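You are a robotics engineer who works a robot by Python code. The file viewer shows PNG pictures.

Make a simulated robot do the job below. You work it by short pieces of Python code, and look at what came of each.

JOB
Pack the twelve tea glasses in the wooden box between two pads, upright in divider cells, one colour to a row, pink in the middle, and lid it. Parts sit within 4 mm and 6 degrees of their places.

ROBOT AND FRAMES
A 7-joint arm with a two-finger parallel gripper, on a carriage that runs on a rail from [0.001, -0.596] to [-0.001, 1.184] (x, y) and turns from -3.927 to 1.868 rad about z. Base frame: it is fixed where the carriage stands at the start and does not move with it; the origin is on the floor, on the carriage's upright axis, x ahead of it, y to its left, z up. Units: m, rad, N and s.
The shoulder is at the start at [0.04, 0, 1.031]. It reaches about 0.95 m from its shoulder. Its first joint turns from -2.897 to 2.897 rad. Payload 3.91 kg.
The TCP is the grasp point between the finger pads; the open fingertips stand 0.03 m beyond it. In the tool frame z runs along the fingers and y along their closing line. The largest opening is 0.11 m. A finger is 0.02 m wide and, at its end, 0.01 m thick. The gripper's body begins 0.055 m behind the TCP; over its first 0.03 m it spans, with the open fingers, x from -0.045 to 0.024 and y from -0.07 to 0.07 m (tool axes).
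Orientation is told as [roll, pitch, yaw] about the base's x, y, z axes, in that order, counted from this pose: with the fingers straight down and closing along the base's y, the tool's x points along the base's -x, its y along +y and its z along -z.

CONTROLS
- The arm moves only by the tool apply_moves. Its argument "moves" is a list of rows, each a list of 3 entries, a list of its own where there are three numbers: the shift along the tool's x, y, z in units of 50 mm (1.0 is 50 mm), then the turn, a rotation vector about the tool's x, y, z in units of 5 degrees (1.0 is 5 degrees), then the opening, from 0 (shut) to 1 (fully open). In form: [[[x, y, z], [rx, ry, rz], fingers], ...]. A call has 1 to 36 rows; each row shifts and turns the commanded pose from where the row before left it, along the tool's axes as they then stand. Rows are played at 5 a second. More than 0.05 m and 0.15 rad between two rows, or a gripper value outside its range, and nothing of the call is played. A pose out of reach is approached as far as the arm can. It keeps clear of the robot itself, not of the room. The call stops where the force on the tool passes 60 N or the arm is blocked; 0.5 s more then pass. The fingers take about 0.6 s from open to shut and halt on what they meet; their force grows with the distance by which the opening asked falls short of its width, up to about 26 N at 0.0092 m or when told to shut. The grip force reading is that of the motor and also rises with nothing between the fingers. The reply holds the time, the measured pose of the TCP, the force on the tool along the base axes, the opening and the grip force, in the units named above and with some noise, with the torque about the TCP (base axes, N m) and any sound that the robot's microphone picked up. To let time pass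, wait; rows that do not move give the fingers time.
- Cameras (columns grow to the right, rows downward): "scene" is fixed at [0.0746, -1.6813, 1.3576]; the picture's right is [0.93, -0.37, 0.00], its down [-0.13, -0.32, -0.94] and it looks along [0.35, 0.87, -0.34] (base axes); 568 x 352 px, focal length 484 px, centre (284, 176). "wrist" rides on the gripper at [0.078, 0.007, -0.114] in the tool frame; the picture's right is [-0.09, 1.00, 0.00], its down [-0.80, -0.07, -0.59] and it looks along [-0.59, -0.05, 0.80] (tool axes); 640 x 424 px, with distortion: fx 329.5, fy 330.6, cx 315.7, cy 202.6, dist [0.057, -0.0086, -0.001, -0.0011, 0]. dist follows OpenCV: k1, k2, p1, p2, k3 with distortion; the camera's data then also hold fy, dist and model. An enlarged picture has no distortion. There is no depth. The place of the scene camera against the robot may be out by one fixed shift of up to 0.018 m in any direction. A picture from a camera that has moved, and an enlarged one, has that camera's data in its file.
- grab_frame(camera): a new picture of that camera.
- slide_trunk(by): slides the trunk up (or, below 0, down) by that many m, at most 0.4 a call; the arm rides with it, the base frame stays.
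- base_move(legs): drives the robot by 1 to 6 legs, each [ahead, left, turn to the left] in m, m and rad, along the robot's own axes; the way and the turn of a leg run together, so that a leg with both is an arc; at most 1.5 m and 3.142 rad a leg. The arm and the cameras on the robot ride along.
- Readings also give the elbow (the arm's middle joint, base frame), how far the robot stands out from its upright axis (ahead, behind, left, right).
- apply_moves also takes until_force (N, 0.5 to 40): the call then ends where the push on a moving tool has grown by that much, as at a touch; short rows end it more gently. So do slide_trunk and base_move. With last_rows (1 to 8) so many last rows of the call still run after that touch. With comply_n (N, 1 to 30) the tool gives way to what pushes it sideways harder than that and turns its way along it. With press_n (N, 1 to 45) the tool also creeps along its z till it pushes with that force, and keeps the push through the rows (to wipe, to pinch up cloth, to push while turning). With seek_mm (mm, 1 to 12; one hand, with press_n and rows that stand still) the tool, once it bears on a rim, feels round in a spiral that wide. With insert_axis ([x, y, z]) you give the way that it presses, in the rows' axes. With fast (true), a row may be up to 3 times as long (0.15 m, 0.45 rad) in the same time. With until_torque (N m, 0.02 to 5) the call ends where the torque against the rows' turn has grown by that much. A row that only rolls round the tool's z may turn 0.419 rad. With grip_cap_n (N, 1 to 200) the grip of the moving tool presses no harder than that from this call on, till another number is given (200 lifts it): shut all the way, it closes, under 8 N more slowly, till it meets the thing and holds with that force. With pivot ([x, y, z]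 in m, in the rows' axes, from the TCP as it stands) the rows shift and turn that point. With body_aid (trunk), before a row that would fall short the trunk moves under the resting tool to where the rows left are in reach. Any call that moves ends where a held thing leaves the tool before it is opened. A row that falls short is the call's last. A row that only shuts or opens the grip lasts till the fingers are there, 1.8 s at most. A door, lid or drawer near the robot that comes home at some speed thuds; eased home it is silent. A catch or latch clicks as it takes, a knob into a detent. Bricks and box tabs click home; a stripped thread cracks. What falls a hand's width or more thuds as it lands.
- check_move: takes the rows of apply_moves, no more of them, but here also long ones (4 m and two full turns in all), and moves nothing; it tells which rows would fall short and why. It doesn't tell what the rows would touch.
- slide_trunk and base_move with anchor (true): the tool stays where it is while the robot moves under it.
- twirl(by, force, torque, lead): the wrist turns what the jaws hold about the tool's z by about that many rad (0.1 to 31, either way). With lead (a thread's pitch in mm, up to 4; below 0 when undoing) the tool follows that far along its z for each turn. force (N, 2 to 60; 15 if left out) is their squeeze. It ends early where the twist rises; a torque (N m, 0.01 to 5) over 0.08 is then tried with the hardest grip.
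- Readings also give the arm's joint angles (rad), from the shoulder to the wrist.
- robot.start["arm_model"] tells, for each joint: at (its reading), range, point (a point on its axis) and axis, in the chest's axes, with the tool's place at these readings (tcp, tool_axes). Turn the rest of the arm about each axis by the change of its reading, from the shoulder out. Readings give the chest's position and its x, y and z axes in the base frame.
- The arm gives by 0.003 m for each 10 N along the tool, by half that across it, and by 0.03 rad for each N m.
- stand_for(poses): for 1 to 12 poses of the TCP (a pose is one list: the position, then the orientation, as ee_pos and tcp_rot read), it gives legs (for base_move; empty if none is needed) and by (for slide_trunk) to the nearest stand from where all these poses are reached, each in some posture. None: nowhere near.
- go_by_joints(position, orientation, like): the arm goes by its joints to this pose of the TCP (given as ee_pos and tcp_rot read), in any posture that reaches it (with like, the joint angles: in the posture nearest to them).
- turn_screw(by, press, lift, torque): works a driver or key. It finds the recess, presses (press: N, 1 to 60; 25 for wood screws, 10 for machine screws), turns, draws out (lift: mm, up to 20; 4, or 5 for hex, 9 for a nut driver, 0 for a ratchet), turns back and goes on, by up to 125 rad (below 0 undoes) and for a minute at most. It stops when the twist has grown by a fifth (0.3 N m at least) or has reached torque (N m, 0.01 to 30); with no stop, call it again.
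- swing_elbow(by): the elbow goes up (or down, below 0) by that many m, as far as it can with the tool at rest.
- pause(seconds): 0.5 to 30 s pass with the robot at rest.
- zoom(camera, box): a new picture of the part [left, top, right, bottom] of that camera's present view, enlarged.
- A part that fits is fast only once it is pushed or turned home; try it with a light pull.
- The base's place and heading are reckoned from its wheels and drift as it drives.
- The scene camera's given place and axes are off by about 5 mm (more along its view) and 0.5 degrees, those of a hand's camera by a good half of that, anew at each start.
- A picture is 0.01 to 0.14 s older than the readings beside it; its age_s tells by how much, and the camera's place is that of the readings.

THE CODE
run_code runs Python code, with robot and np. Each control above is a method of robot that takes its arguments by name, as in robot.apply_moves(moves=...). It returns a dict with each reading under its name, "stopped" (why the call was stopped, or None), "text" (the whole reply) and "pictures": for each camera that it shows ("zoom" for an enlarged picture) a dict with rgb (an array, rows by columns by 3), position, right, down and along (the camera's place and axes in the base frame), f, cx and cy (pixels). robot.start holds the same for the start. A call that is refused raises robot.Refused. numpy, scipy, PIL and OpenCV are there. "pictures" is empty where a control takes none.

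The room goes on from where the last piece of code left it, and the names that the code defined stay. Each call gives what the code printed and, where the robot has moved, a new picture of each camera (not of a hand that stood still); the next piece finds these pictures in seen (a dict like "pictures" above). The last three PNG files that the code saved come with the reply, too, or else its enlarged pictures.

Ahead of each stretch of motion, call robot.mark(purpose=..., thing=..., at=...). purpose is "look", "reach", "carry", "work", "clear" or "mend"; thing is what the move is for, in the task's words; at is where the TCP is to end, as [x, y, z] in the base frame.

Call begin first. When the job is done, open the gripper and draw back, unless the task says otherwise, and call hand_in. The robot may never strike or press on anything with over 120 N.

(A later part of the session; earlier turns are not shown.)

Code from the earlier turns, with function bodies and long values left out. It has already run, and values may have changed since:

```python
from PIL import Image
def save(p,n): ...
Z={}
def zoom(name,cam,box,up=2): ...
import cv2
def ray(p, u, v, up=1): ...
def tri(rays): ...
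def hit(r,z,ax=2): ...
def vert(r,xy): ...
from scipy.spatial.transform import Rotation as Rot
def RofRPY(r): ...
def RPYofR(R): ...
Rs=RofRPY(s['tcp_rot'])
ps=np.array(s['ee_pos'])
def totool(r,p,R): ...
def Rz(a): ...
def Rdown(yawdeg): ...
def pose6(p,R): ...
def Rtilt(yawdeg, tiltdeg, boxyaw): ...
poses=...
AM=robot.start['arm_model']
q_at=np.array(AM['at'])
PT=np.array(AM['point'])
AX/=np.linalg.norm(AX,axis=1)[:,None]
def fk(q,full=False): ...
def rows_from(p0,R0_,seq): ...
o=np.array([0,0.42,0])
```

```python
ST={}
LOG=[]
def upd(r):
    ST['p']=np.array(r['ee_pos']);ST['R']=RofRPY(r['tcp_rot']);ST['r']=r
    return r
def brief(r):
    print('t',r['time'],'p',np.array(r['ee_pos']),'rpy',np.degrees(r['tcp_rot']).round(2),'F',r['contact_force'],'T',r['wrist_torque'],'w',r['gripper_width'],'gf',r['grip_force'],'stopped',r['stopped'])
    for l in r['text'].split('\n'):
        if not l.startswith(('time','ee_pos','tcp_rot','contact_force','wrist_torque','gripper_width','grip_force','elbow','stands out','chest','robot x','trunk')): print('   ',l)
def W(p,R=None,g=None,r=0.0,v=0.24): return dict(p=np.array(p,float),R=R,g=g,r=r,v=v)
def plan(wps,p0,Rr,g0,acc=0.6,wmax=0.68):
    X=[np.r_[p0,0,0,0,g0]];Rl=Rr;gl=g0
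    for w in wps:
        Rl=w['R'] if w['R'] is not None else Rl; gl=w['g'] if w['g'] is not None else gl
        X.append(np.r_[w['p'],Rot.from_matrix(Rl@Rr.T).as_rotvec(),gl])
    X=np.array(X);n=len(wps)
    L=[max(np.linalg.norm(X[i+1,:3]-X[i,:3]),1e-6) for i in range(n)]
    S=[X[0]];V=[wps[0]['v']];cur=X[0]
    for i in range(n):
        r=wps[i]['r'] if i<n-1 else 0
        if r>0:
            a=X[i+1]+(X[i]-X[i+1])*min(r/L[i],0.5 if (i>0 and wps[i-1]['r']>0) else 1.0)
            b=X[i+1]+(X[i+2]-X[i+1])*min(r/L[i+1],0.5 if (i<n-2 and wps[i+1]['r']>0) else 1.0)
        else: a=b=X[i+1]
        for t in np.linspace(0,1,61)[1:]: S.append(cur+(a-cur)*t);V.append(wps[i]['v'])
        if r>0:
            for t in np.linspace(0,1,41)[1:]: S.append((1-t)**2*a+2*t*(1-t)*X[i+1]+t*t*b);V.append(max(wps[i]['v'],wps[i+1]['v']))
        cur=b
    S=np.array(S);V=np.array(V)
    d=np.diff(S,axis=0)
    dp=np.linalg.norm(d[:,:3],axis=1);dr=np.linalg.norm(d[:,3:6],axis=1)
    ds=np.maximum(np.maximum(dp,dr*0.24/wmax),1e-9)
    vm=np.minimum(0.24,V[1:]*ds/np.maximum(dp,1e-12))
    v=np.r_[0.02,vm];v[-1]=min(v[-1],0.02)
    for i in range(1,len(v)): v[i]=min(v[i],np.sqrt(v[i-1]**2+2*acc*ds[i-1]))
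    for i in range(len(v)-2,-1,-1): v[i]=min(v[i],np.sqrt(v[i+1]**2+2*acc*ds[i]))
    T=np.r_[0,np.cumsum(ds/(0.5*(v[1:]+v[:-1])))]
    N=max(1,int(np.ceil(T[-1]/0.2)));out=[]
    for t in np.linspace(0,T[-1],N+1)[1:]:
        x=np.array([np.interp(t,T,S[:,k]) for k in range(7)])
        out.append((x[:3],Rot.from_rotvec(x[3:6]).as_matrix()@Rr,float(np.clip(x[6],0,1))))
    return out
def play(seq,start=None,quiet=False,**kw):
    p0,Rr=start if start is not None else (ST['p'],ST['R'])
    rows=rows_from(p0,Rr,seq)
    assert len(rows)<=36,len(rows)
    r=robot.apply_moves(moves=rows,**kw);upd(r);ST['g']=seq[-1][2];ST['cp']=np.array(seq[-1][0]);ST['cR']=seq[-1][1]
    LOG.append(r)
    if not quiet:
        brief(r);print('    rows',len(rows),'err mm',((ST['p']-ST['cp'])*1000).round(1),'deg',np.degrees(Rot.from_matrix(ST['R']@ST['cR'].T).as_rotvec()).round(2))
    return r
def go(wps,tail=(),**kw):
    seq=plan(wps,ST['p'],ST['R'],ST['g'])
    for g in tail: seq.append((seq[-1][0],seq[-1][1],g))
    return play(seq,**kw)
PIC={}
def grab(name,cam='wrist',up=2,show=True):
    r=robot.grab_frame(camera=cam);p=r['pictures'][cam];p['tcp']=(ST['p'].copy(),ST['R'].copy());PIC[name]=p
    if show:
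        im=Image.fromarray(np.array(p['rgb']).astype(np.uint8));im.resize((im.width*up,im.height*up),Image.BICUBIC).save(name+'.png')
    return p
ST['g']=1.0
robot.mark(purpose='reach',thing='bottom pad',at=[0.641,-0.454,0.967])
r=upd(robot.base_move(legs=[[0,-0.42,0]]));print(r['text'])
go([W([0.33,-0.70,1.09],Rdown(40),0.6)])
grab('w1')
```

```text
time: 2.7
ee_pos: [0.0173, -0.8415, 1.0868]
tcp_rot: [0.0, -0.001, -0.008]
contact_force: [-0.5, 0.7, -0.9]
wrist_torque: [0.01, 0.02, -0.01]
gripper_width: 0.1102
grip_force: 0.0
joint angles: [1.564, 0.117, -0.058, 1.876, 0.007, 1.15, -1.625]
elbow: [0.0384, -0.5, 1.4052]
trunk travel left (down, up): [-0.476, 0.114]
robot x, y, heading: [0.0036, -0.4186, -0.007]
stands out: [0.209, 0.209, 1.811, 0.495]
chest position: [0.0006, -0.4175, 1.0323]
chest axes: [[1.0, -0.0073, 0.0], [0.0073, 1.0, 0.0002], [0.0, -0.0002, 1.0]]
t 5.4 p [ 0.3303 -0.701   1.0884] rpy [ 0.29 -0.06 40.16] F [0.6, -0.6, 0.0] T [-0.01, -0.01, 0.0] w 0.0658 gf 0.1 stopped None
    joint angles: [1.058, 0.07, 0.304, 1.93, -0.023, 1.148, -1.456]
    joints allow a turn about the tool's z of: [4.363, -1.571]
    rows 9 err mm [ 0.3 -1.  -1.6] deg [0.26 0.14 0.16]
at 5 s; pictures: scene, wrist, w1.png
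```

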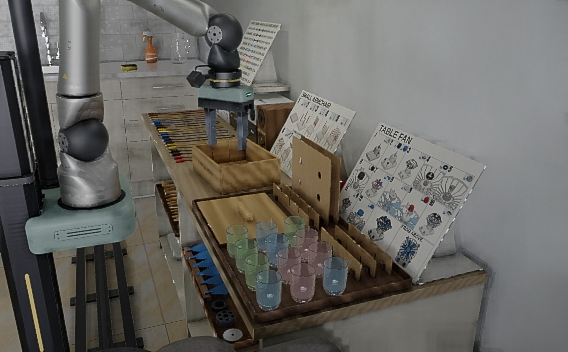

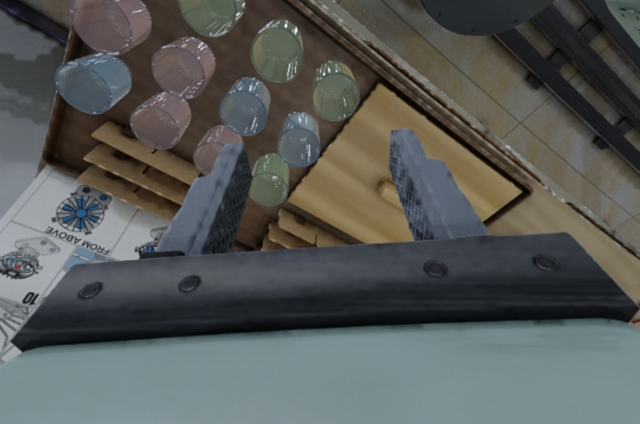

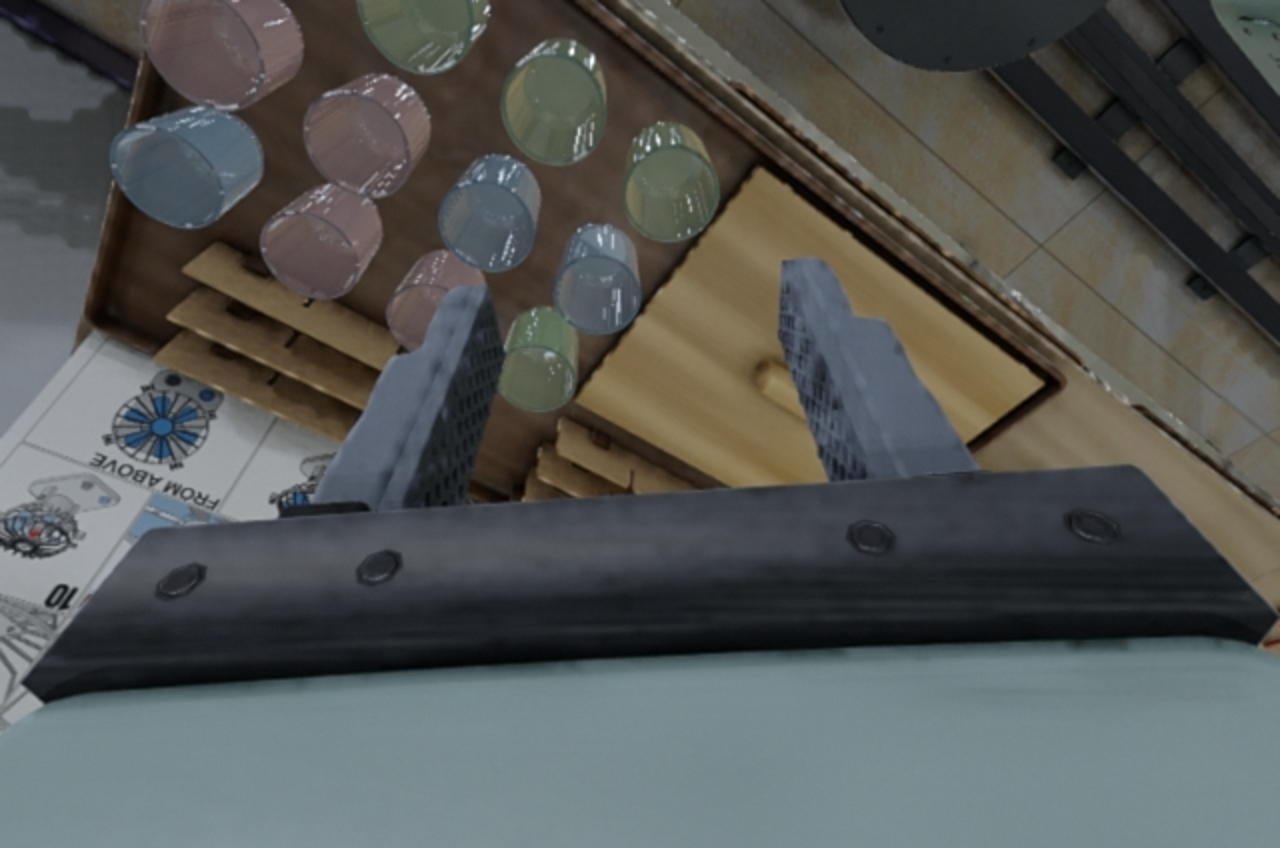

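```python
for i in range(4):
    r=robot.grab_frame(camera='wrist');p=r['pictures']['wrist'];print(r['text'].replace('\n',' | '),p['position'],p['along'],p['right'])
print(r.keys())
def wz(name,box,up=2,cam='wrist'):
    z=zoom(name,cam,box,up);z['tcp']=(ST['p'].copy(),ST['R'].copy());return z
wz('w1a',[40,0,240,133]);wz('w1b',[200,0,400,133]);wz('w1c',[250,70,550,250])
print(Z['w1a']['position'],Z['w1b']['position'])
```

```text
taken [ 0.2675 -0.7472  1.2007] [ 0.4829  0.3455 -0.8047] [-0.5761  0.8173  0.0053]
taken [ 0.2675 -0.7472  1.2007] [ 0.4829  0.3455 -0.8047] [-0.5761  0.8173  0.0053]
taken [ 0.2675 -0.7472  1.2007] [ 0.4829  0.3455 -0.8047] [-0.5761  0.8173  0.0053]
taken [ 0.2675 -0.7472  1.2007] [ 0.4829  0.3455 -0.8047] [-0.5761  0.8173  0.0053]
dict_keys(['stopped', 'text', 'taken', 'pictures'])
[ 0.2675 -0.7472  1.2007] [ 0.2675 -0.7472  1.2007]
at 5 s; pictures: w1a.png, w1b.png, w1c.png
```

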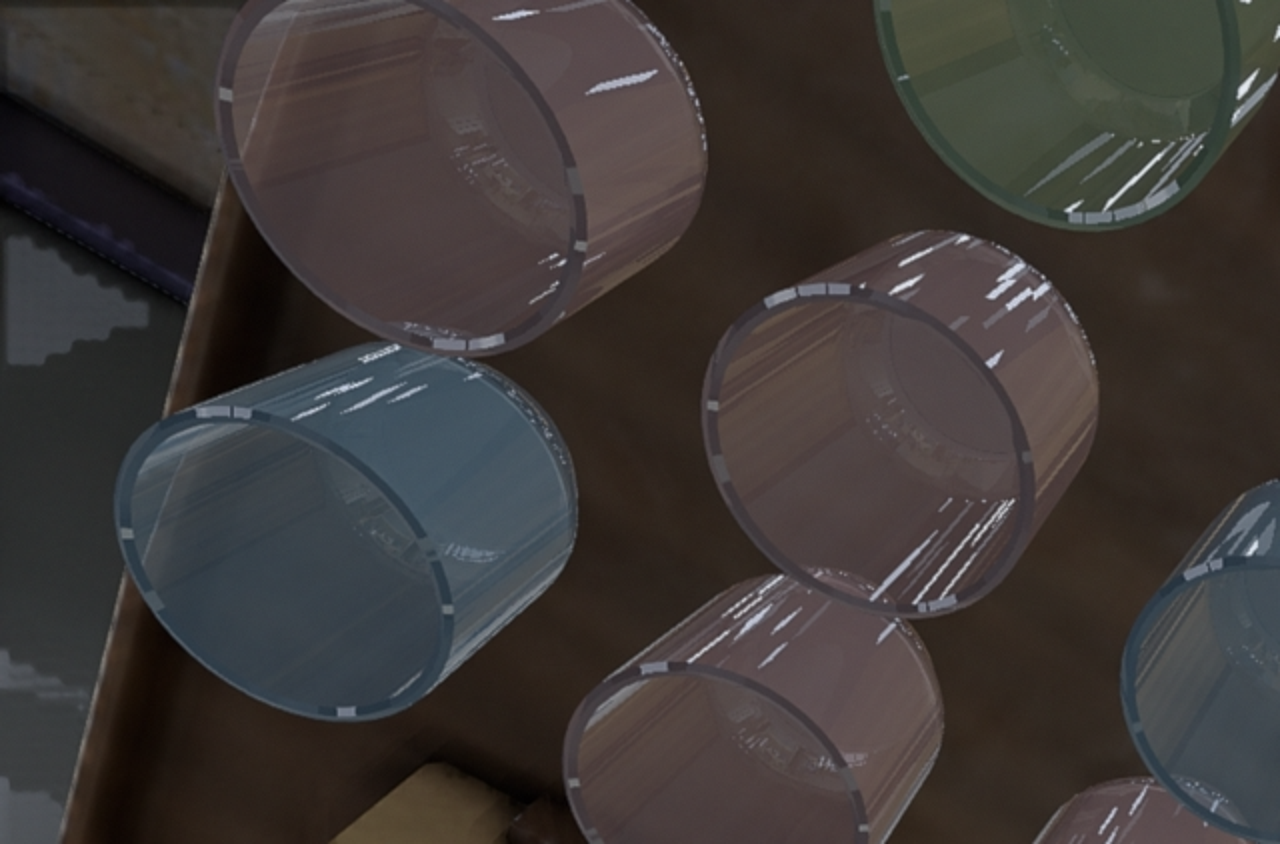

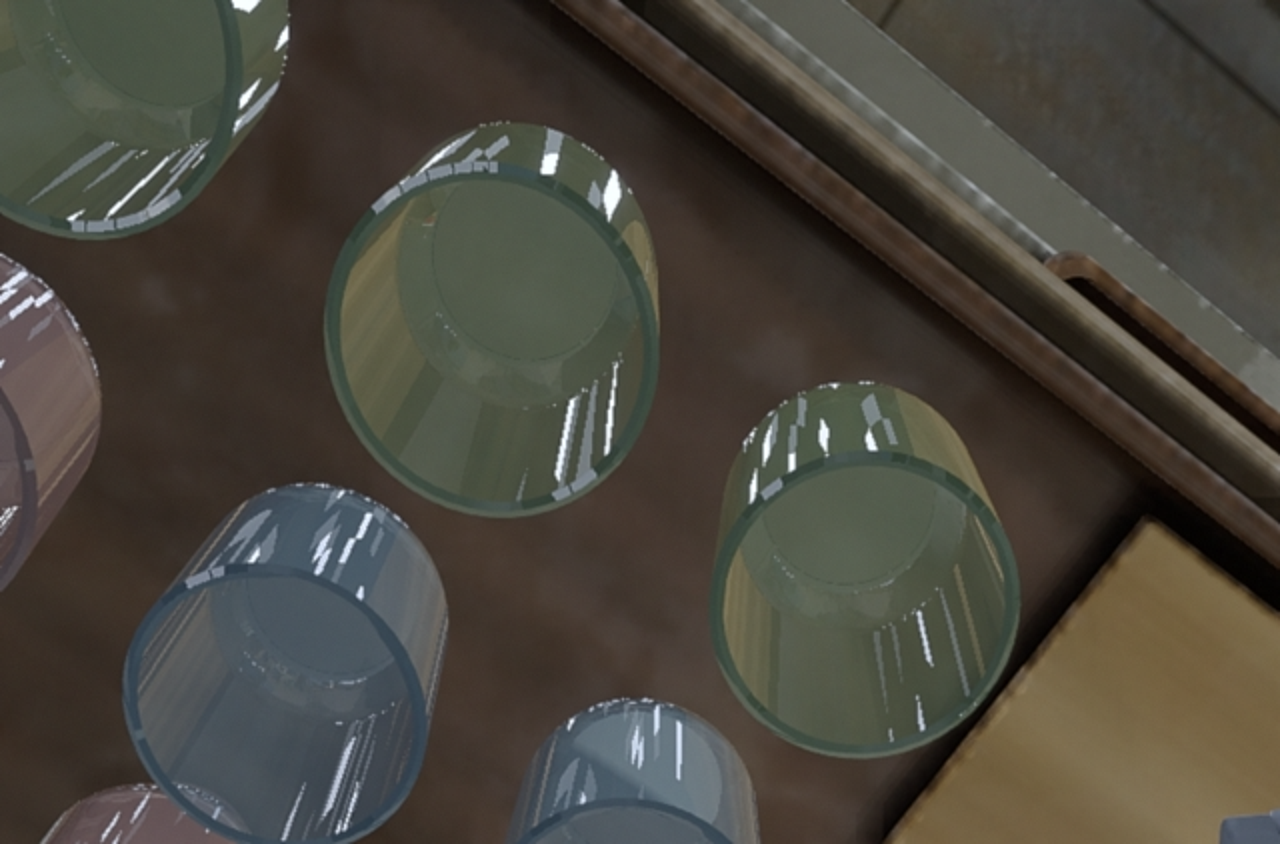

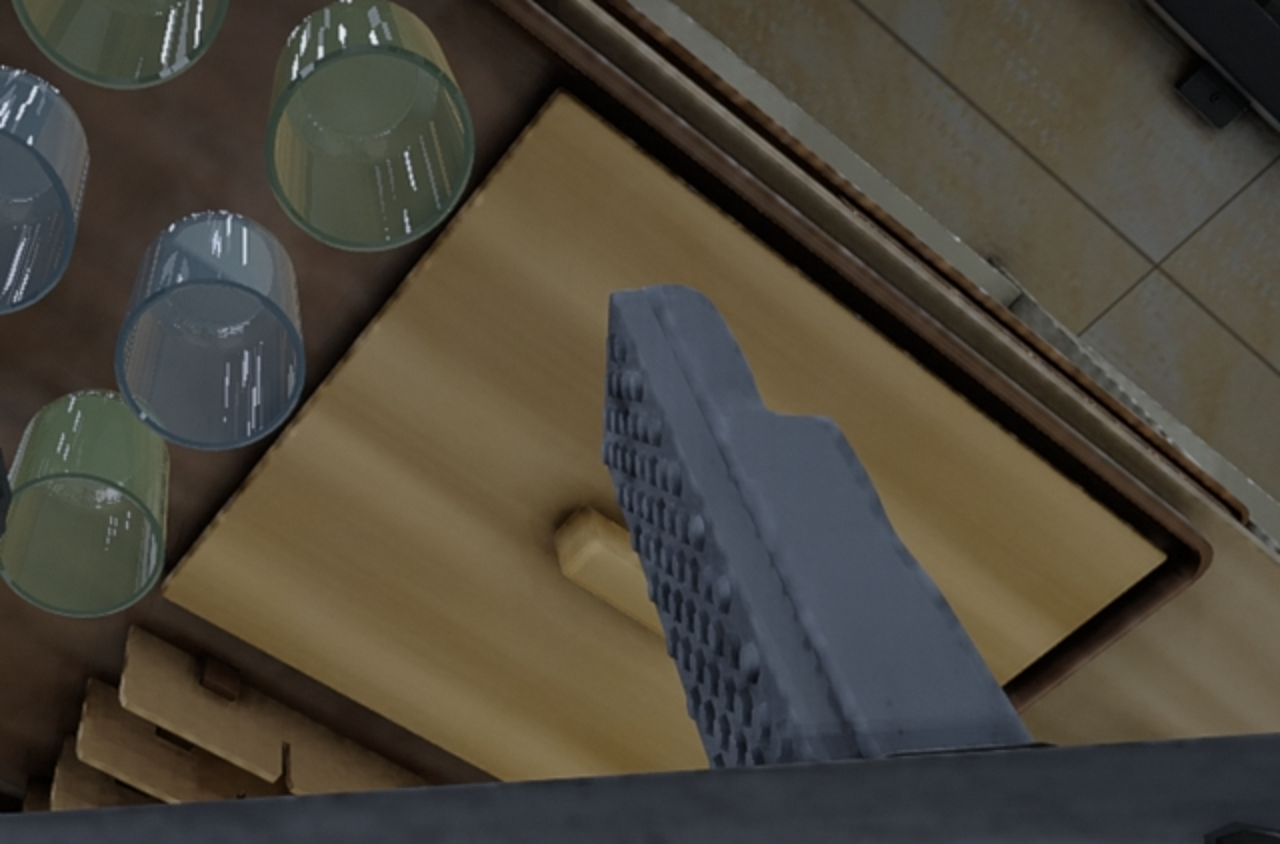

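```python
import os,glob
MOS={}
def mosaic(name,cam='wrist',region=None,k=4.0):
    Wd,Hd=(640,424) if cam=='wrist' else (568,352)
    if region is None: region=[0,0,640,285]
    tw,th=Wd/k,Hd/k
    nx=max(1,int(np.ceil((region[2]-region[0]-tw)/(tw*0.85)))+1);ny=max(1,int(np.ceil((region[3]-region[1]-th)/(th*0.85)))+1)
    T=[]
    for y in np.linspace(region[1],max(region[1],region[3]-th),ny):
        for x in np.linspace(region[0],max(region[0],region[2]-tw),nx):
            T.append(robot.zoom(camera=cam,box=[int(x),int(y),int(x+tw),int(y+th)])['pictures']['zoom'])
    F=float(np.median([t['f'] for t in T]))
    x0=min(-t['cx']/t['f'] for t in T);x1=max((t['rgb'].shape[1]-t['cx'])/t['f'] for t in T)
    y0=min(-t['cy']/t['f'] for t in T);y1=max((t['rgb'].shape[0]-t['cy'])/t['f'] for t in T)
    w,h=int((x1-x0)*F),int((y1-y0)*F);cx,cy=-x0*F,-y0*F
    acc=np.zeros((h,w,3),np.float32);wt=np.zeros((h,w),np.float32)
    for t in T:
        s=F/t['f'];hh,ww=t['rgb'].shape[:2]
        M=np.array([[s,0,s*(0.5-t['cx'])+cx-0.5],[0,s,s*(0.5-t['cy'])+cy-0.5]])
        m=np.outer(np.minimum(np.arange(hh),np.arange(hh)[::-1]).clip(0,30),np.minimum(np.arange(ww),np.arange(ww)[::-1]).clip(0,30)).astype(np.float32)**2+1e-3
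        im=cv2.warpAffine(np.array(t['rgb'],np.float32),M,(w,h),flags=cv2.INTER_CUBIC,borderMode=cv2.BORDER_REPLICATE)
        m=cv2.warpAffine(m,M,(w,h));acc+=im*m[...,None];wt+=m
    out={k_:T[0][k_] for k_ in ('position','right','down','along')}
    out.update(f=F,cx=cx,cy=cy,rgb=(acc/np.maximum(wt,1e-9)[...,None]).clip(0,255).astype(np.uint8),tcp=(ST['p'].copy(),ST['R'].copy()),cam=cam,w=ST['r']['gripper_width'])
    MOS[name]=out;print(name,'mosaic',w,h,len(T),F)
    return out
def show(p,fn,box=None,scale=1.0,gain=1.5,pts=None,lines=None,grid=0):
    im=np.array(p['rgb']);box=box or [0,0,im.shape[1],im.shape[0]]
    box=[max(0,int(box[0])),max(0,int(box[1])),min(im.shape[1],int(box[2])),min(im.shape[0],int(box[3]))]
    im=(im[box[1]:box[3],box[0]:box[2]].astype(np.float32)*gain).clip(0,255).astype(np.uint8)
    im=np.ascontiguousarray(cv2.resize(im,None,fx=scale,fy=scale,interpolation=cv2.INTER_CUBIC if scale>=1 else cv2.INTER_AREA))
    f=lambda q:(int(round(((q[0]-box[0])*scale-0.5)*16)),int(round(((q[1]-box[1])*scale-0.5)*16)))
    for L in (lines or []):
        for a,b in zip(L[:-1],L[1:]): cv2.line(im,f(a),f(b),(0,255,0),1,cv2.LINE_AA,4)
    for q in (pts if pts is not None else []): cv2.circle(im,f(q),24,(255,0,0),-1,cv2.LINE_AA,4)
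    Image.fromarray(im).save(fn+'.png');print(fn,'origin',box[:2],'scale',scale)
m=mosaic('w1');show(m,'m1',scale=0.6)
m=mosaic('s1','scene',[180,70,430,330],k=5.0);show(m,'ms1')
```

```text
w1 mosaic 2524 1138 15 1336.9
m1 origin [0, 0] scale 0.6
s1 mosaic 1250 1297 15 2409.3
ms1 origin [0, 0] scale 1.0
at 5 s; pictures: m1.png, ms1.png
```

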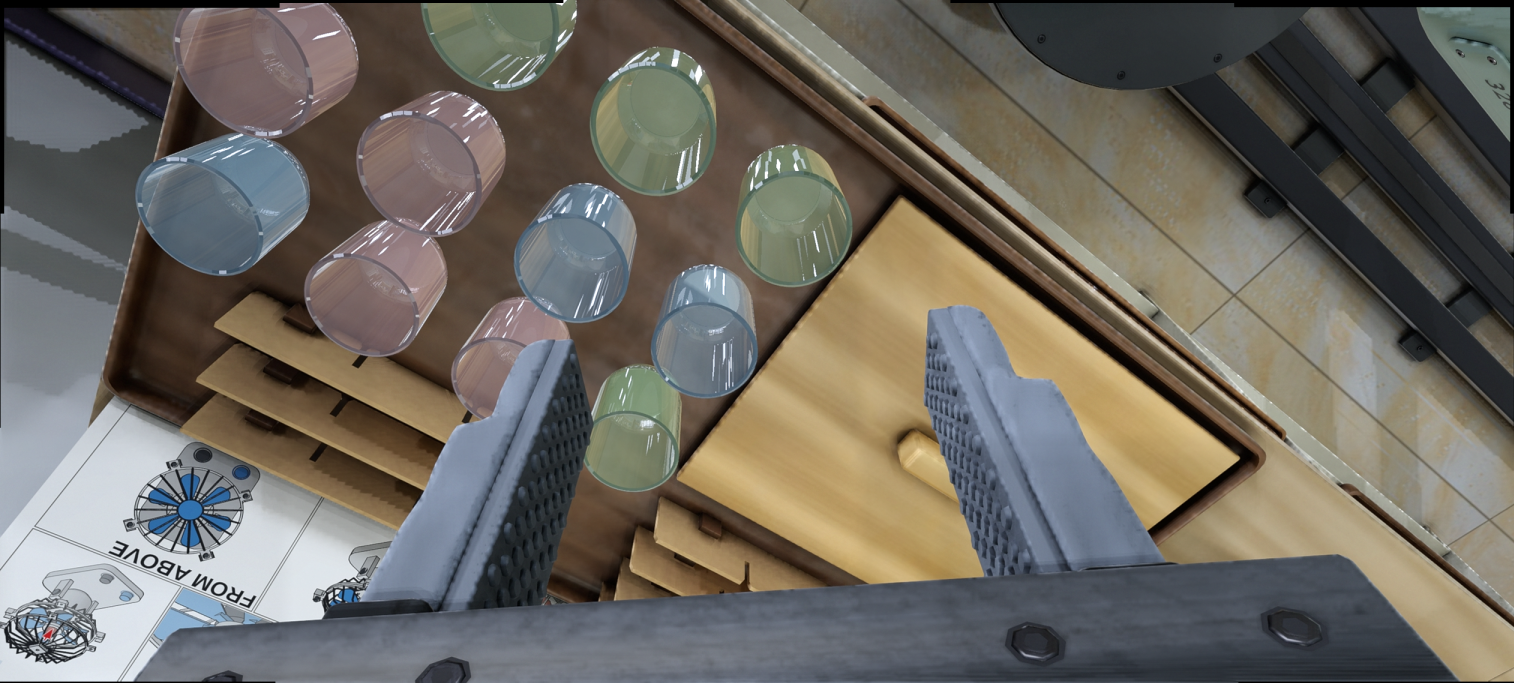

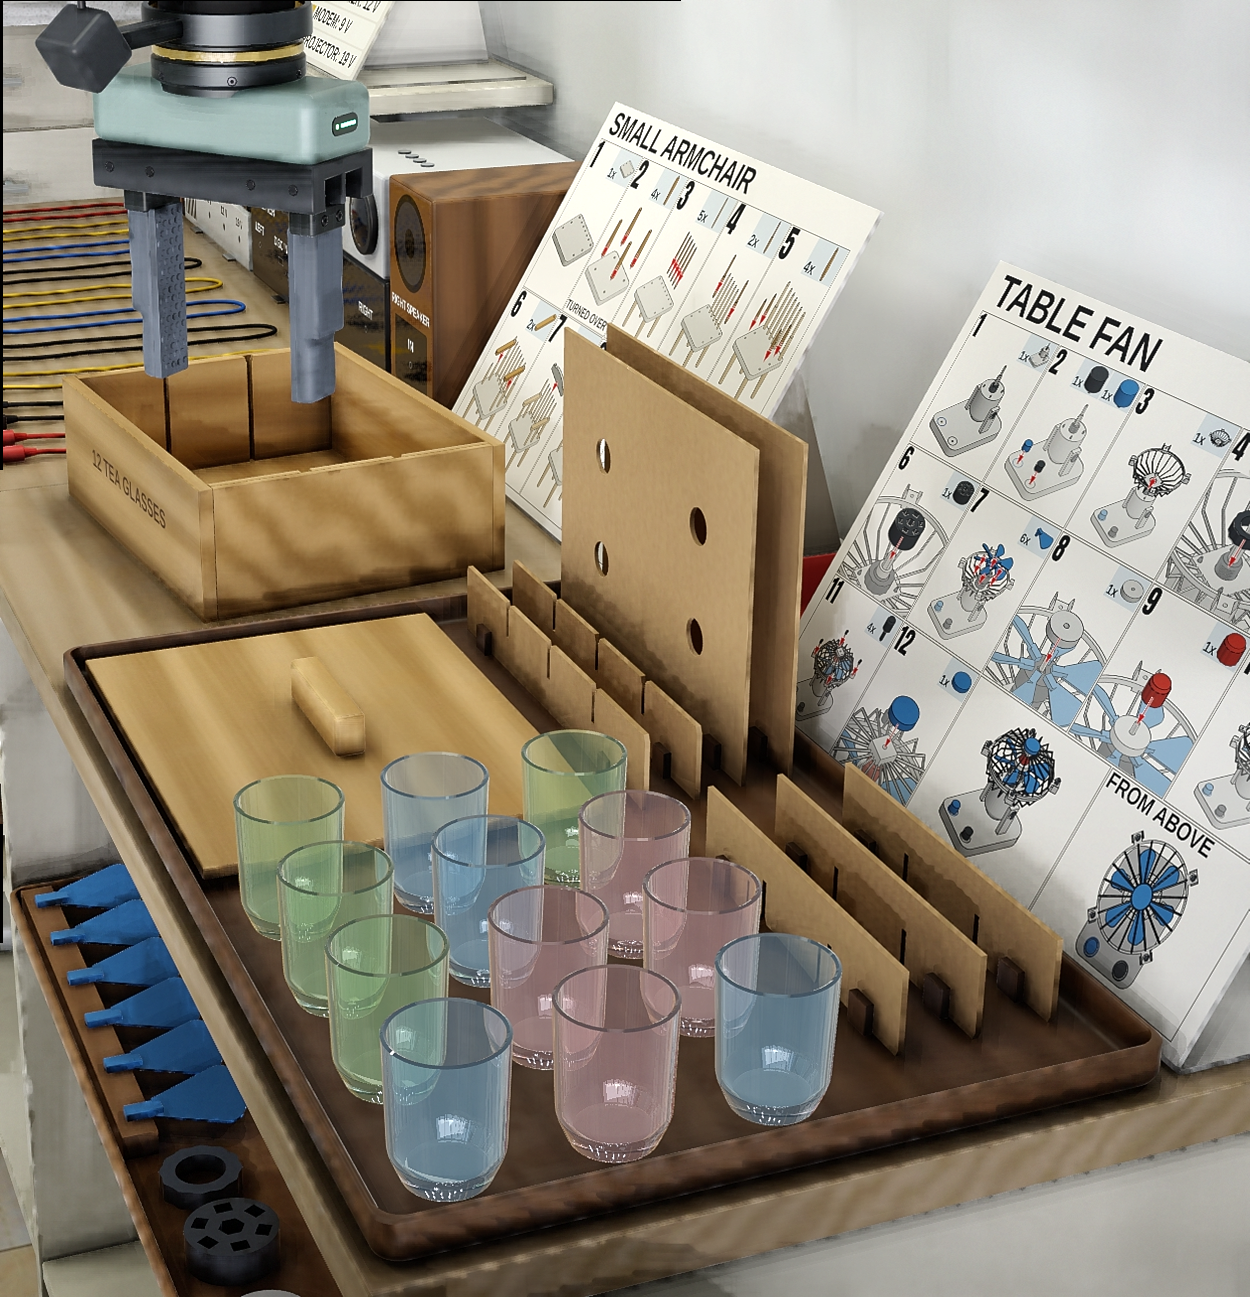

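```python
def proj(p,X):
    X=np.atleast_2d(X)-np.array(p['position'])
    z=X@np.array(p['along']);return np.c_[p['cx']+p['f']*(X@np.array(p['right']))/z,p['cy']+p['f']*(X@np.array(p['down']))/z]
w1=MOS['w1'];s1=MOS['s1']
for n,a,b in [('lidSW',(904,196),(203,869)),('lidNW',(1240,459),(87,660)),('s1',(215,326),(906,968)),('s2',(197,381),(982,951)),('s3',(181,430),(1060,938)),('l1',(655,540),(647,738)),('l2',(629,573),(699,725)),('g',(793,229),(289,799)),('g',(704,351),(435,775)),('g',(200,215),(778,965))]:
    print(n,tri([ray(w1,*a,0.6),ray(s1,*b)]))
p,R=ST['p'],ST['R'];h=ST['r']['gripper_width']/2
tips=[p+R@np.array([sx*0.01,sy*(h+t),0.03]) for sy in (-1,1) for sx in(-1,1) for t in (0,0.01)]
show(s1,'t1',[110,290,370,430],4,pts=proj(s1,tips))
show(w1,'t2',[750,450,1800,760],1.3,pts=proj(w1,tips))
```

```text
lidSW (array([ 0.3239, -0.6052,  0.7762]), [0.0011, 0.0011])
lidNW (array([ 0.3247, -0.3174,  0.7776]), [0.0018, 0.0018])
s1 (array([ 0.5793, -0.8689,  0.8077]), [0.0001, 0.0001])
s2 (array([ 0.6189, -0.8685,  0.8079]), [0.0004, 0.0004])
s3 (array([ 0.6599, -0.8688,  0.806 ]), [0.0002, 0.0002])
l1 (array([ 0.575 , -0.5997,  0.8047]), [0.0004, 0.0004])
l2 (array([ 0.6063, -0.6001,  0.8077]), [0.0009, 0.0009])
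g (array([ 0.3568, -0.656 ,  0.8332]), [0.0007, 0.0007])
g (array([ 0.4328, -0.655 ,  0.8321]), [0.0005, 0.0005])
g (array([ 0.5077, -0.8815,  0.831 ]), [0.0003, 0.0003])
t1 origin [110, 290] scale 4
t2 origin [750, 450] scale 1.3
at 5 s; pictures: t1.png, t2.png
```

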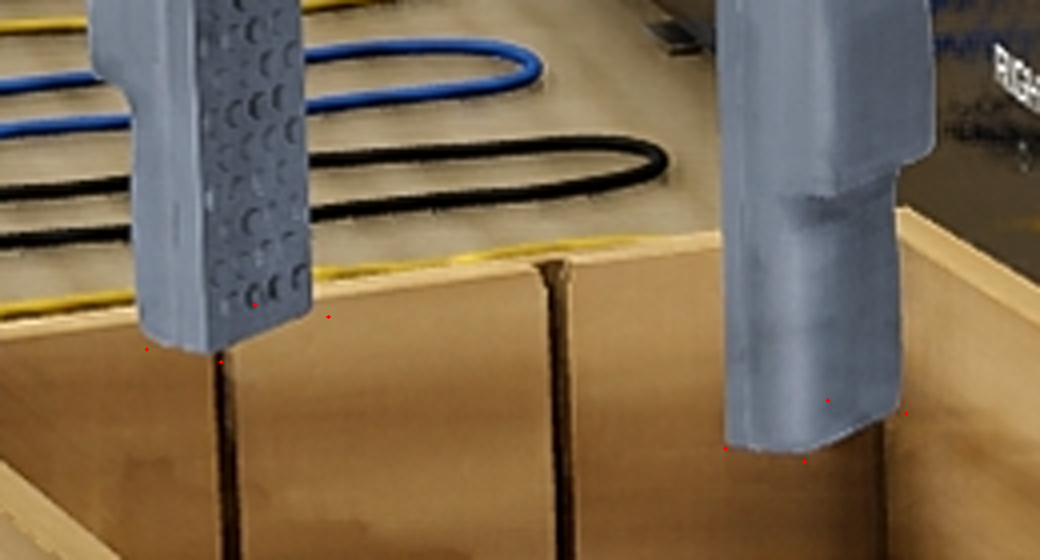

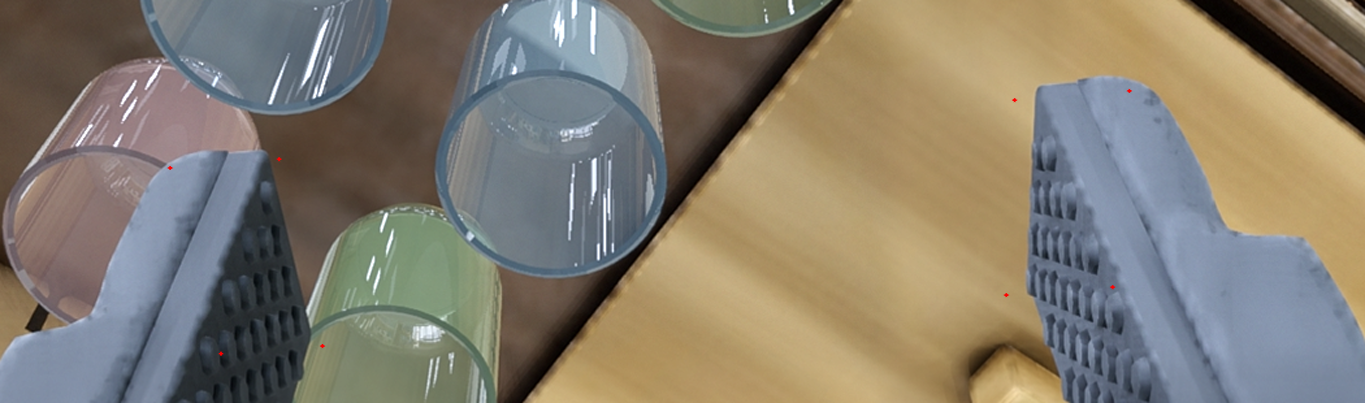

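```python
go([W([0.635,-0.463,1.065],Rdown(90),0.18)])
m=mosaic('w2');show(m,'m2',scale=0.6)
m=mosaic('s2','scene',[180,40,430,330],k=5.0);show(m,'ms2')
```

```text
t 8.1 p [ 0.6359 -0.4653  1.0652] rpy [ 0.06  0.46 90.01] F [-0.6, 0.4, -0.6] T [0.02, 0.0, 0.0] w 0.0195 gf 0.0 stopped None
    joint angles: [0.442, 0.649, 0.628, 1.26, -0.382, 1.349, -1.405]
    joints allow a turn about the tool's z of: [4.887, -1.92]
    rows 10 err mm [ 0.9 -2.3  0.2] deg [-0.46  0.06  0.01]
w2 mosaic 2524 1138 15 1336.9
m2 origin [0, 0] scale 0.6
s2 mosaic 1244 1439 15 2397.3
ms2 origin [0, 0] scale 1.0
at 8 s; pictures: scene, wrist, m2.png, ms2.png
```

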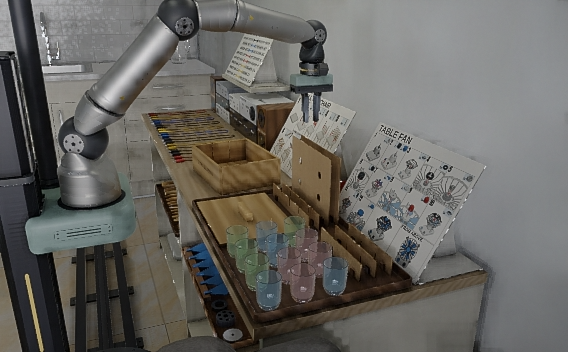

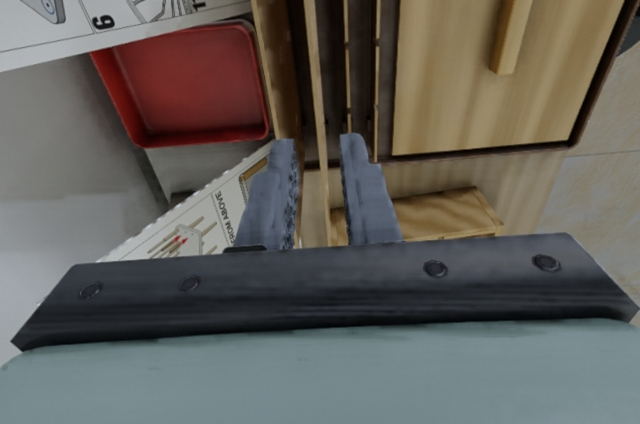

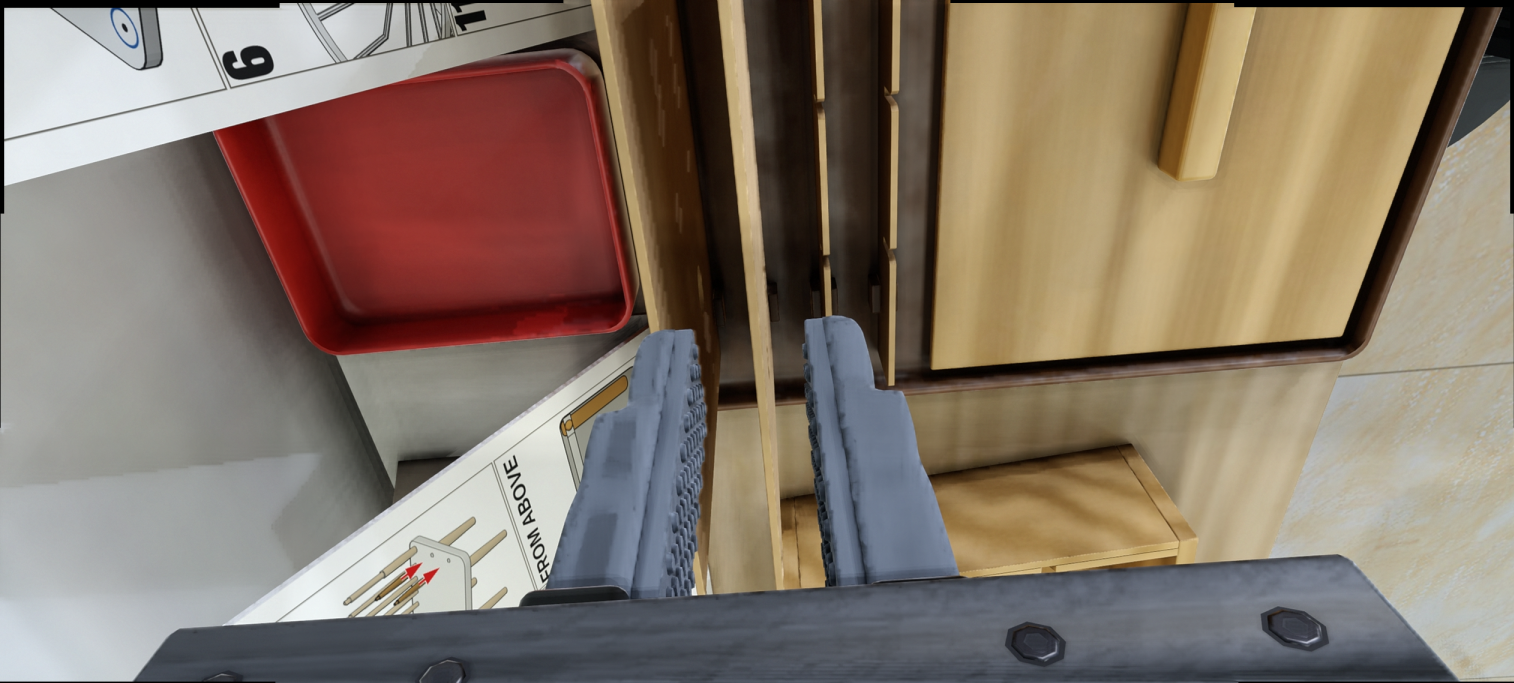

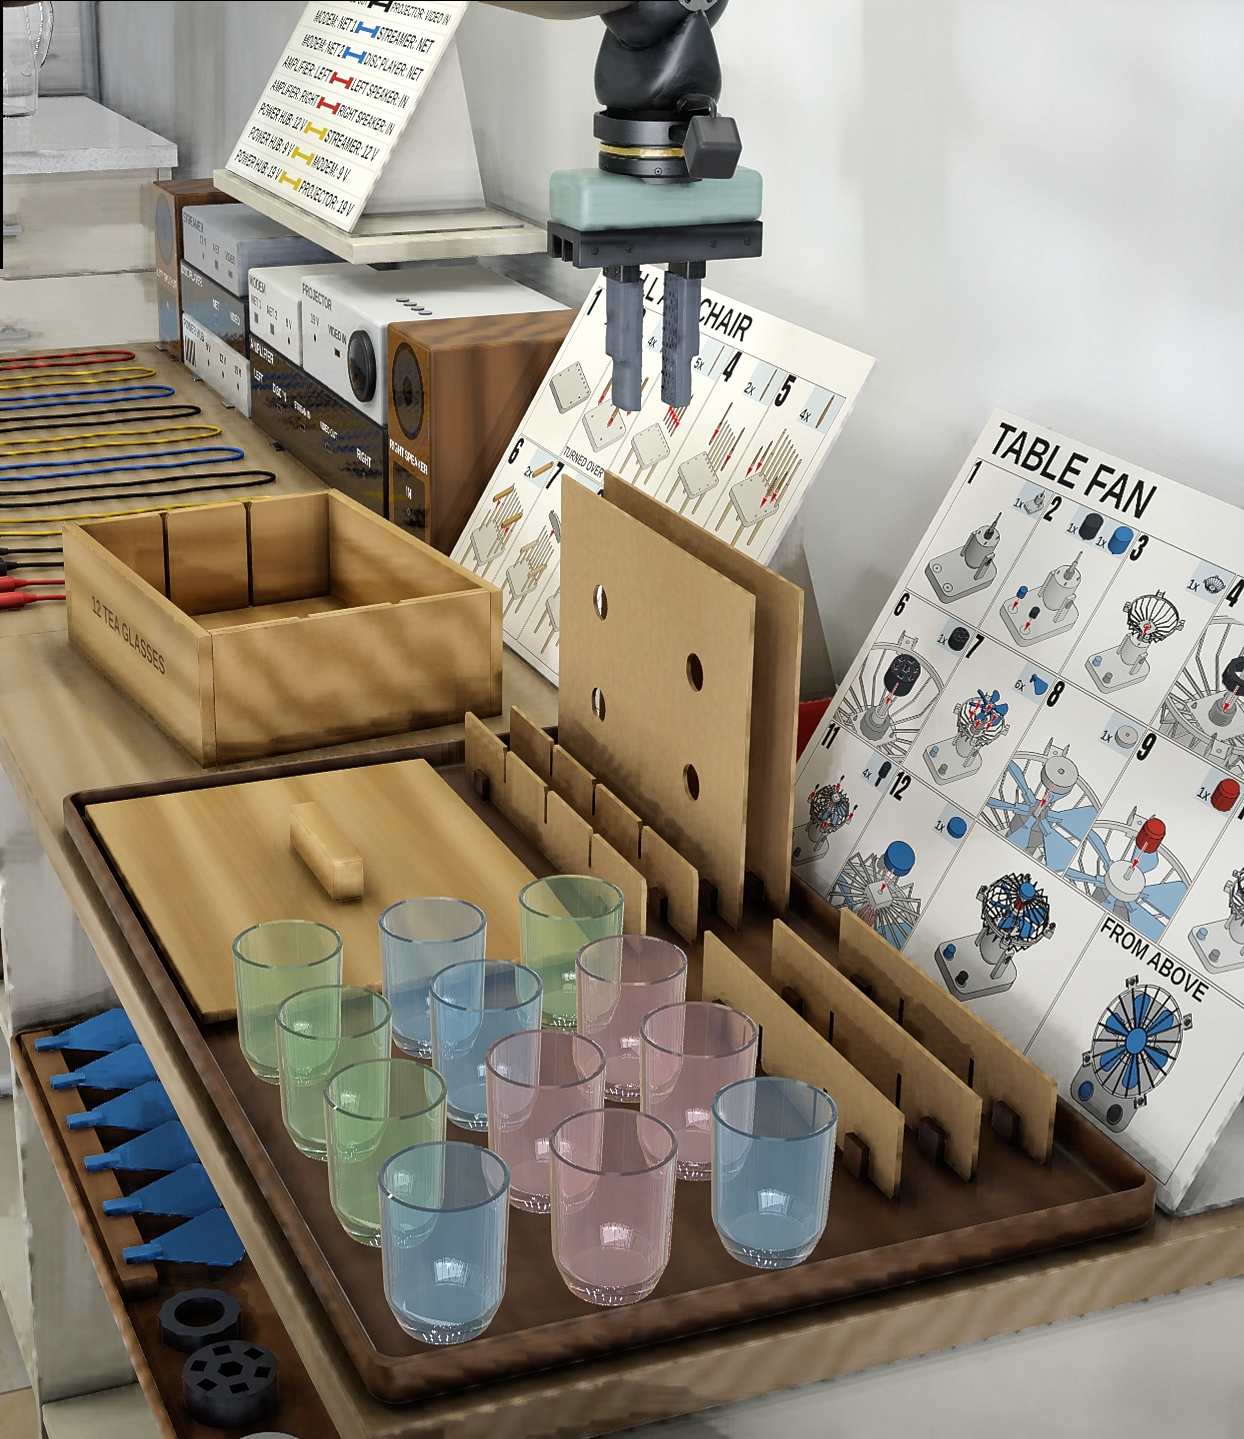

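```python
SHEET={}
def sheet(fn,items,half=30,sc=4,cols=5,gain=1.6):
    # items: (view, label, (u,v))
    cs=2*half*sc;rows=(len(items)+cols-1)//cols
    S=np.zeros((rows*cs,cols*cs,3),np.uint8);info=[]
    for i,(vn,lab,uv) in enumerate(items):
        im=MOS[vn]['rgb'];x0,y0=uv[0]-half,uv[1]-half
        M=np.array([[sc,0,(0.5-x0)*sc-0.5],[0,sc,(0.5-y0)*sc-0.5]],float)
        c=cv2.warpAffine(im,M,(cs,cs),flags=cv2.INTER_CUBIC).astype(np.float32)
        c=(c*min(3.0,235/max(1,np.percentile(c.max(2),98)))).clip(0,255).astype(np.uint8)
        cv2.circle(c,(cs//2,cs//2),1,(255,0,0),-1);cv2.rectangle(c,(0,0),(cs-1,cs-1),(255,255,255),1)
        cv2.putText(c,vn+' '+lab,(4,14),cv2.FONT_HERSHEY_SIMPLEX,0.45,(0,255,255),1,cv2.LINE_AA)
        r_,c_=divmod(i,cols);S[r_*cs:(r_+1)*cs,c_*cs:(c_+1)*cs]=c;info.append((vn,lab,x0,y0))
    SHEET[fn]=(info,cs,sc,cols);Image.fromarray(S).save(fn+'.png')
OBS={}
def clicks(fn,pts):
    info,cs,sc,cols=SHEET[fn]
    for (X,Y) in pts:
        i=int(Y//cs)*cols+int(X//cs);vn,lab,x0,y0=info[i]
        OBS[(vn,lab)]=np.array([x0+(X%cs)/sc,y0+(Y%cs)/sc])
k=1/0.6
items=[('s2','lidNW',(86,806)),('s2','lidNE',(424,759)),('s2','lidSW',(202,1013)),('s2','boxSW',(200,638)),('s2','l1N',(467,713)),
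('w2','lidNW',(1343*k,335*k)),('w2','lidNE',(932*k,369*k)),('w1','lidSW',(904*k,196*k)),('w2','boxSW',(1198*k,539*k)),('w2','l1N',(891*k,385*k)),
('w1','lidNW',(1240*k,459*k)),('w1','lidSE',(678*k,478*k)),('s2','s1S',(901,1112)),('s2','s2S',(977,1095)),('s2','s3S',(1055,1081)),
('w1','l1S',(655*k,540*k)),('s2','l1S',(643,882)),('w1','s1S',(215*k,326*k)),('w1','s2S',(197*k,381*k)),('w1','s3S',(181*k,430*k))]
sheet('sh1',items)
items=[('s2','p1N',(562,475)),('s2','p1S',(754,596)),('s2','p1Sb',(742,937)),('s2','p2N',(605,472)),('s2','p2S',(802,591)),('s2','p2Sb',(785,918)),
('s2','fL',(626,400)),('s2','fR',(676,398)),('s1','fL',(165,362)),('s1','fR',(312,388)),
('w2','fL',(692*k,331*k)),('w2','fR',(806*k,320*k)),('w1','fL',(573*k,340*k)),('w1','fR',(929*k,310*k)),('w1','fR2',(925*k,399*k))]
sheet('sh2',items)
```

```text
at 8 s; pictures: sh1.png, sh2.png
```

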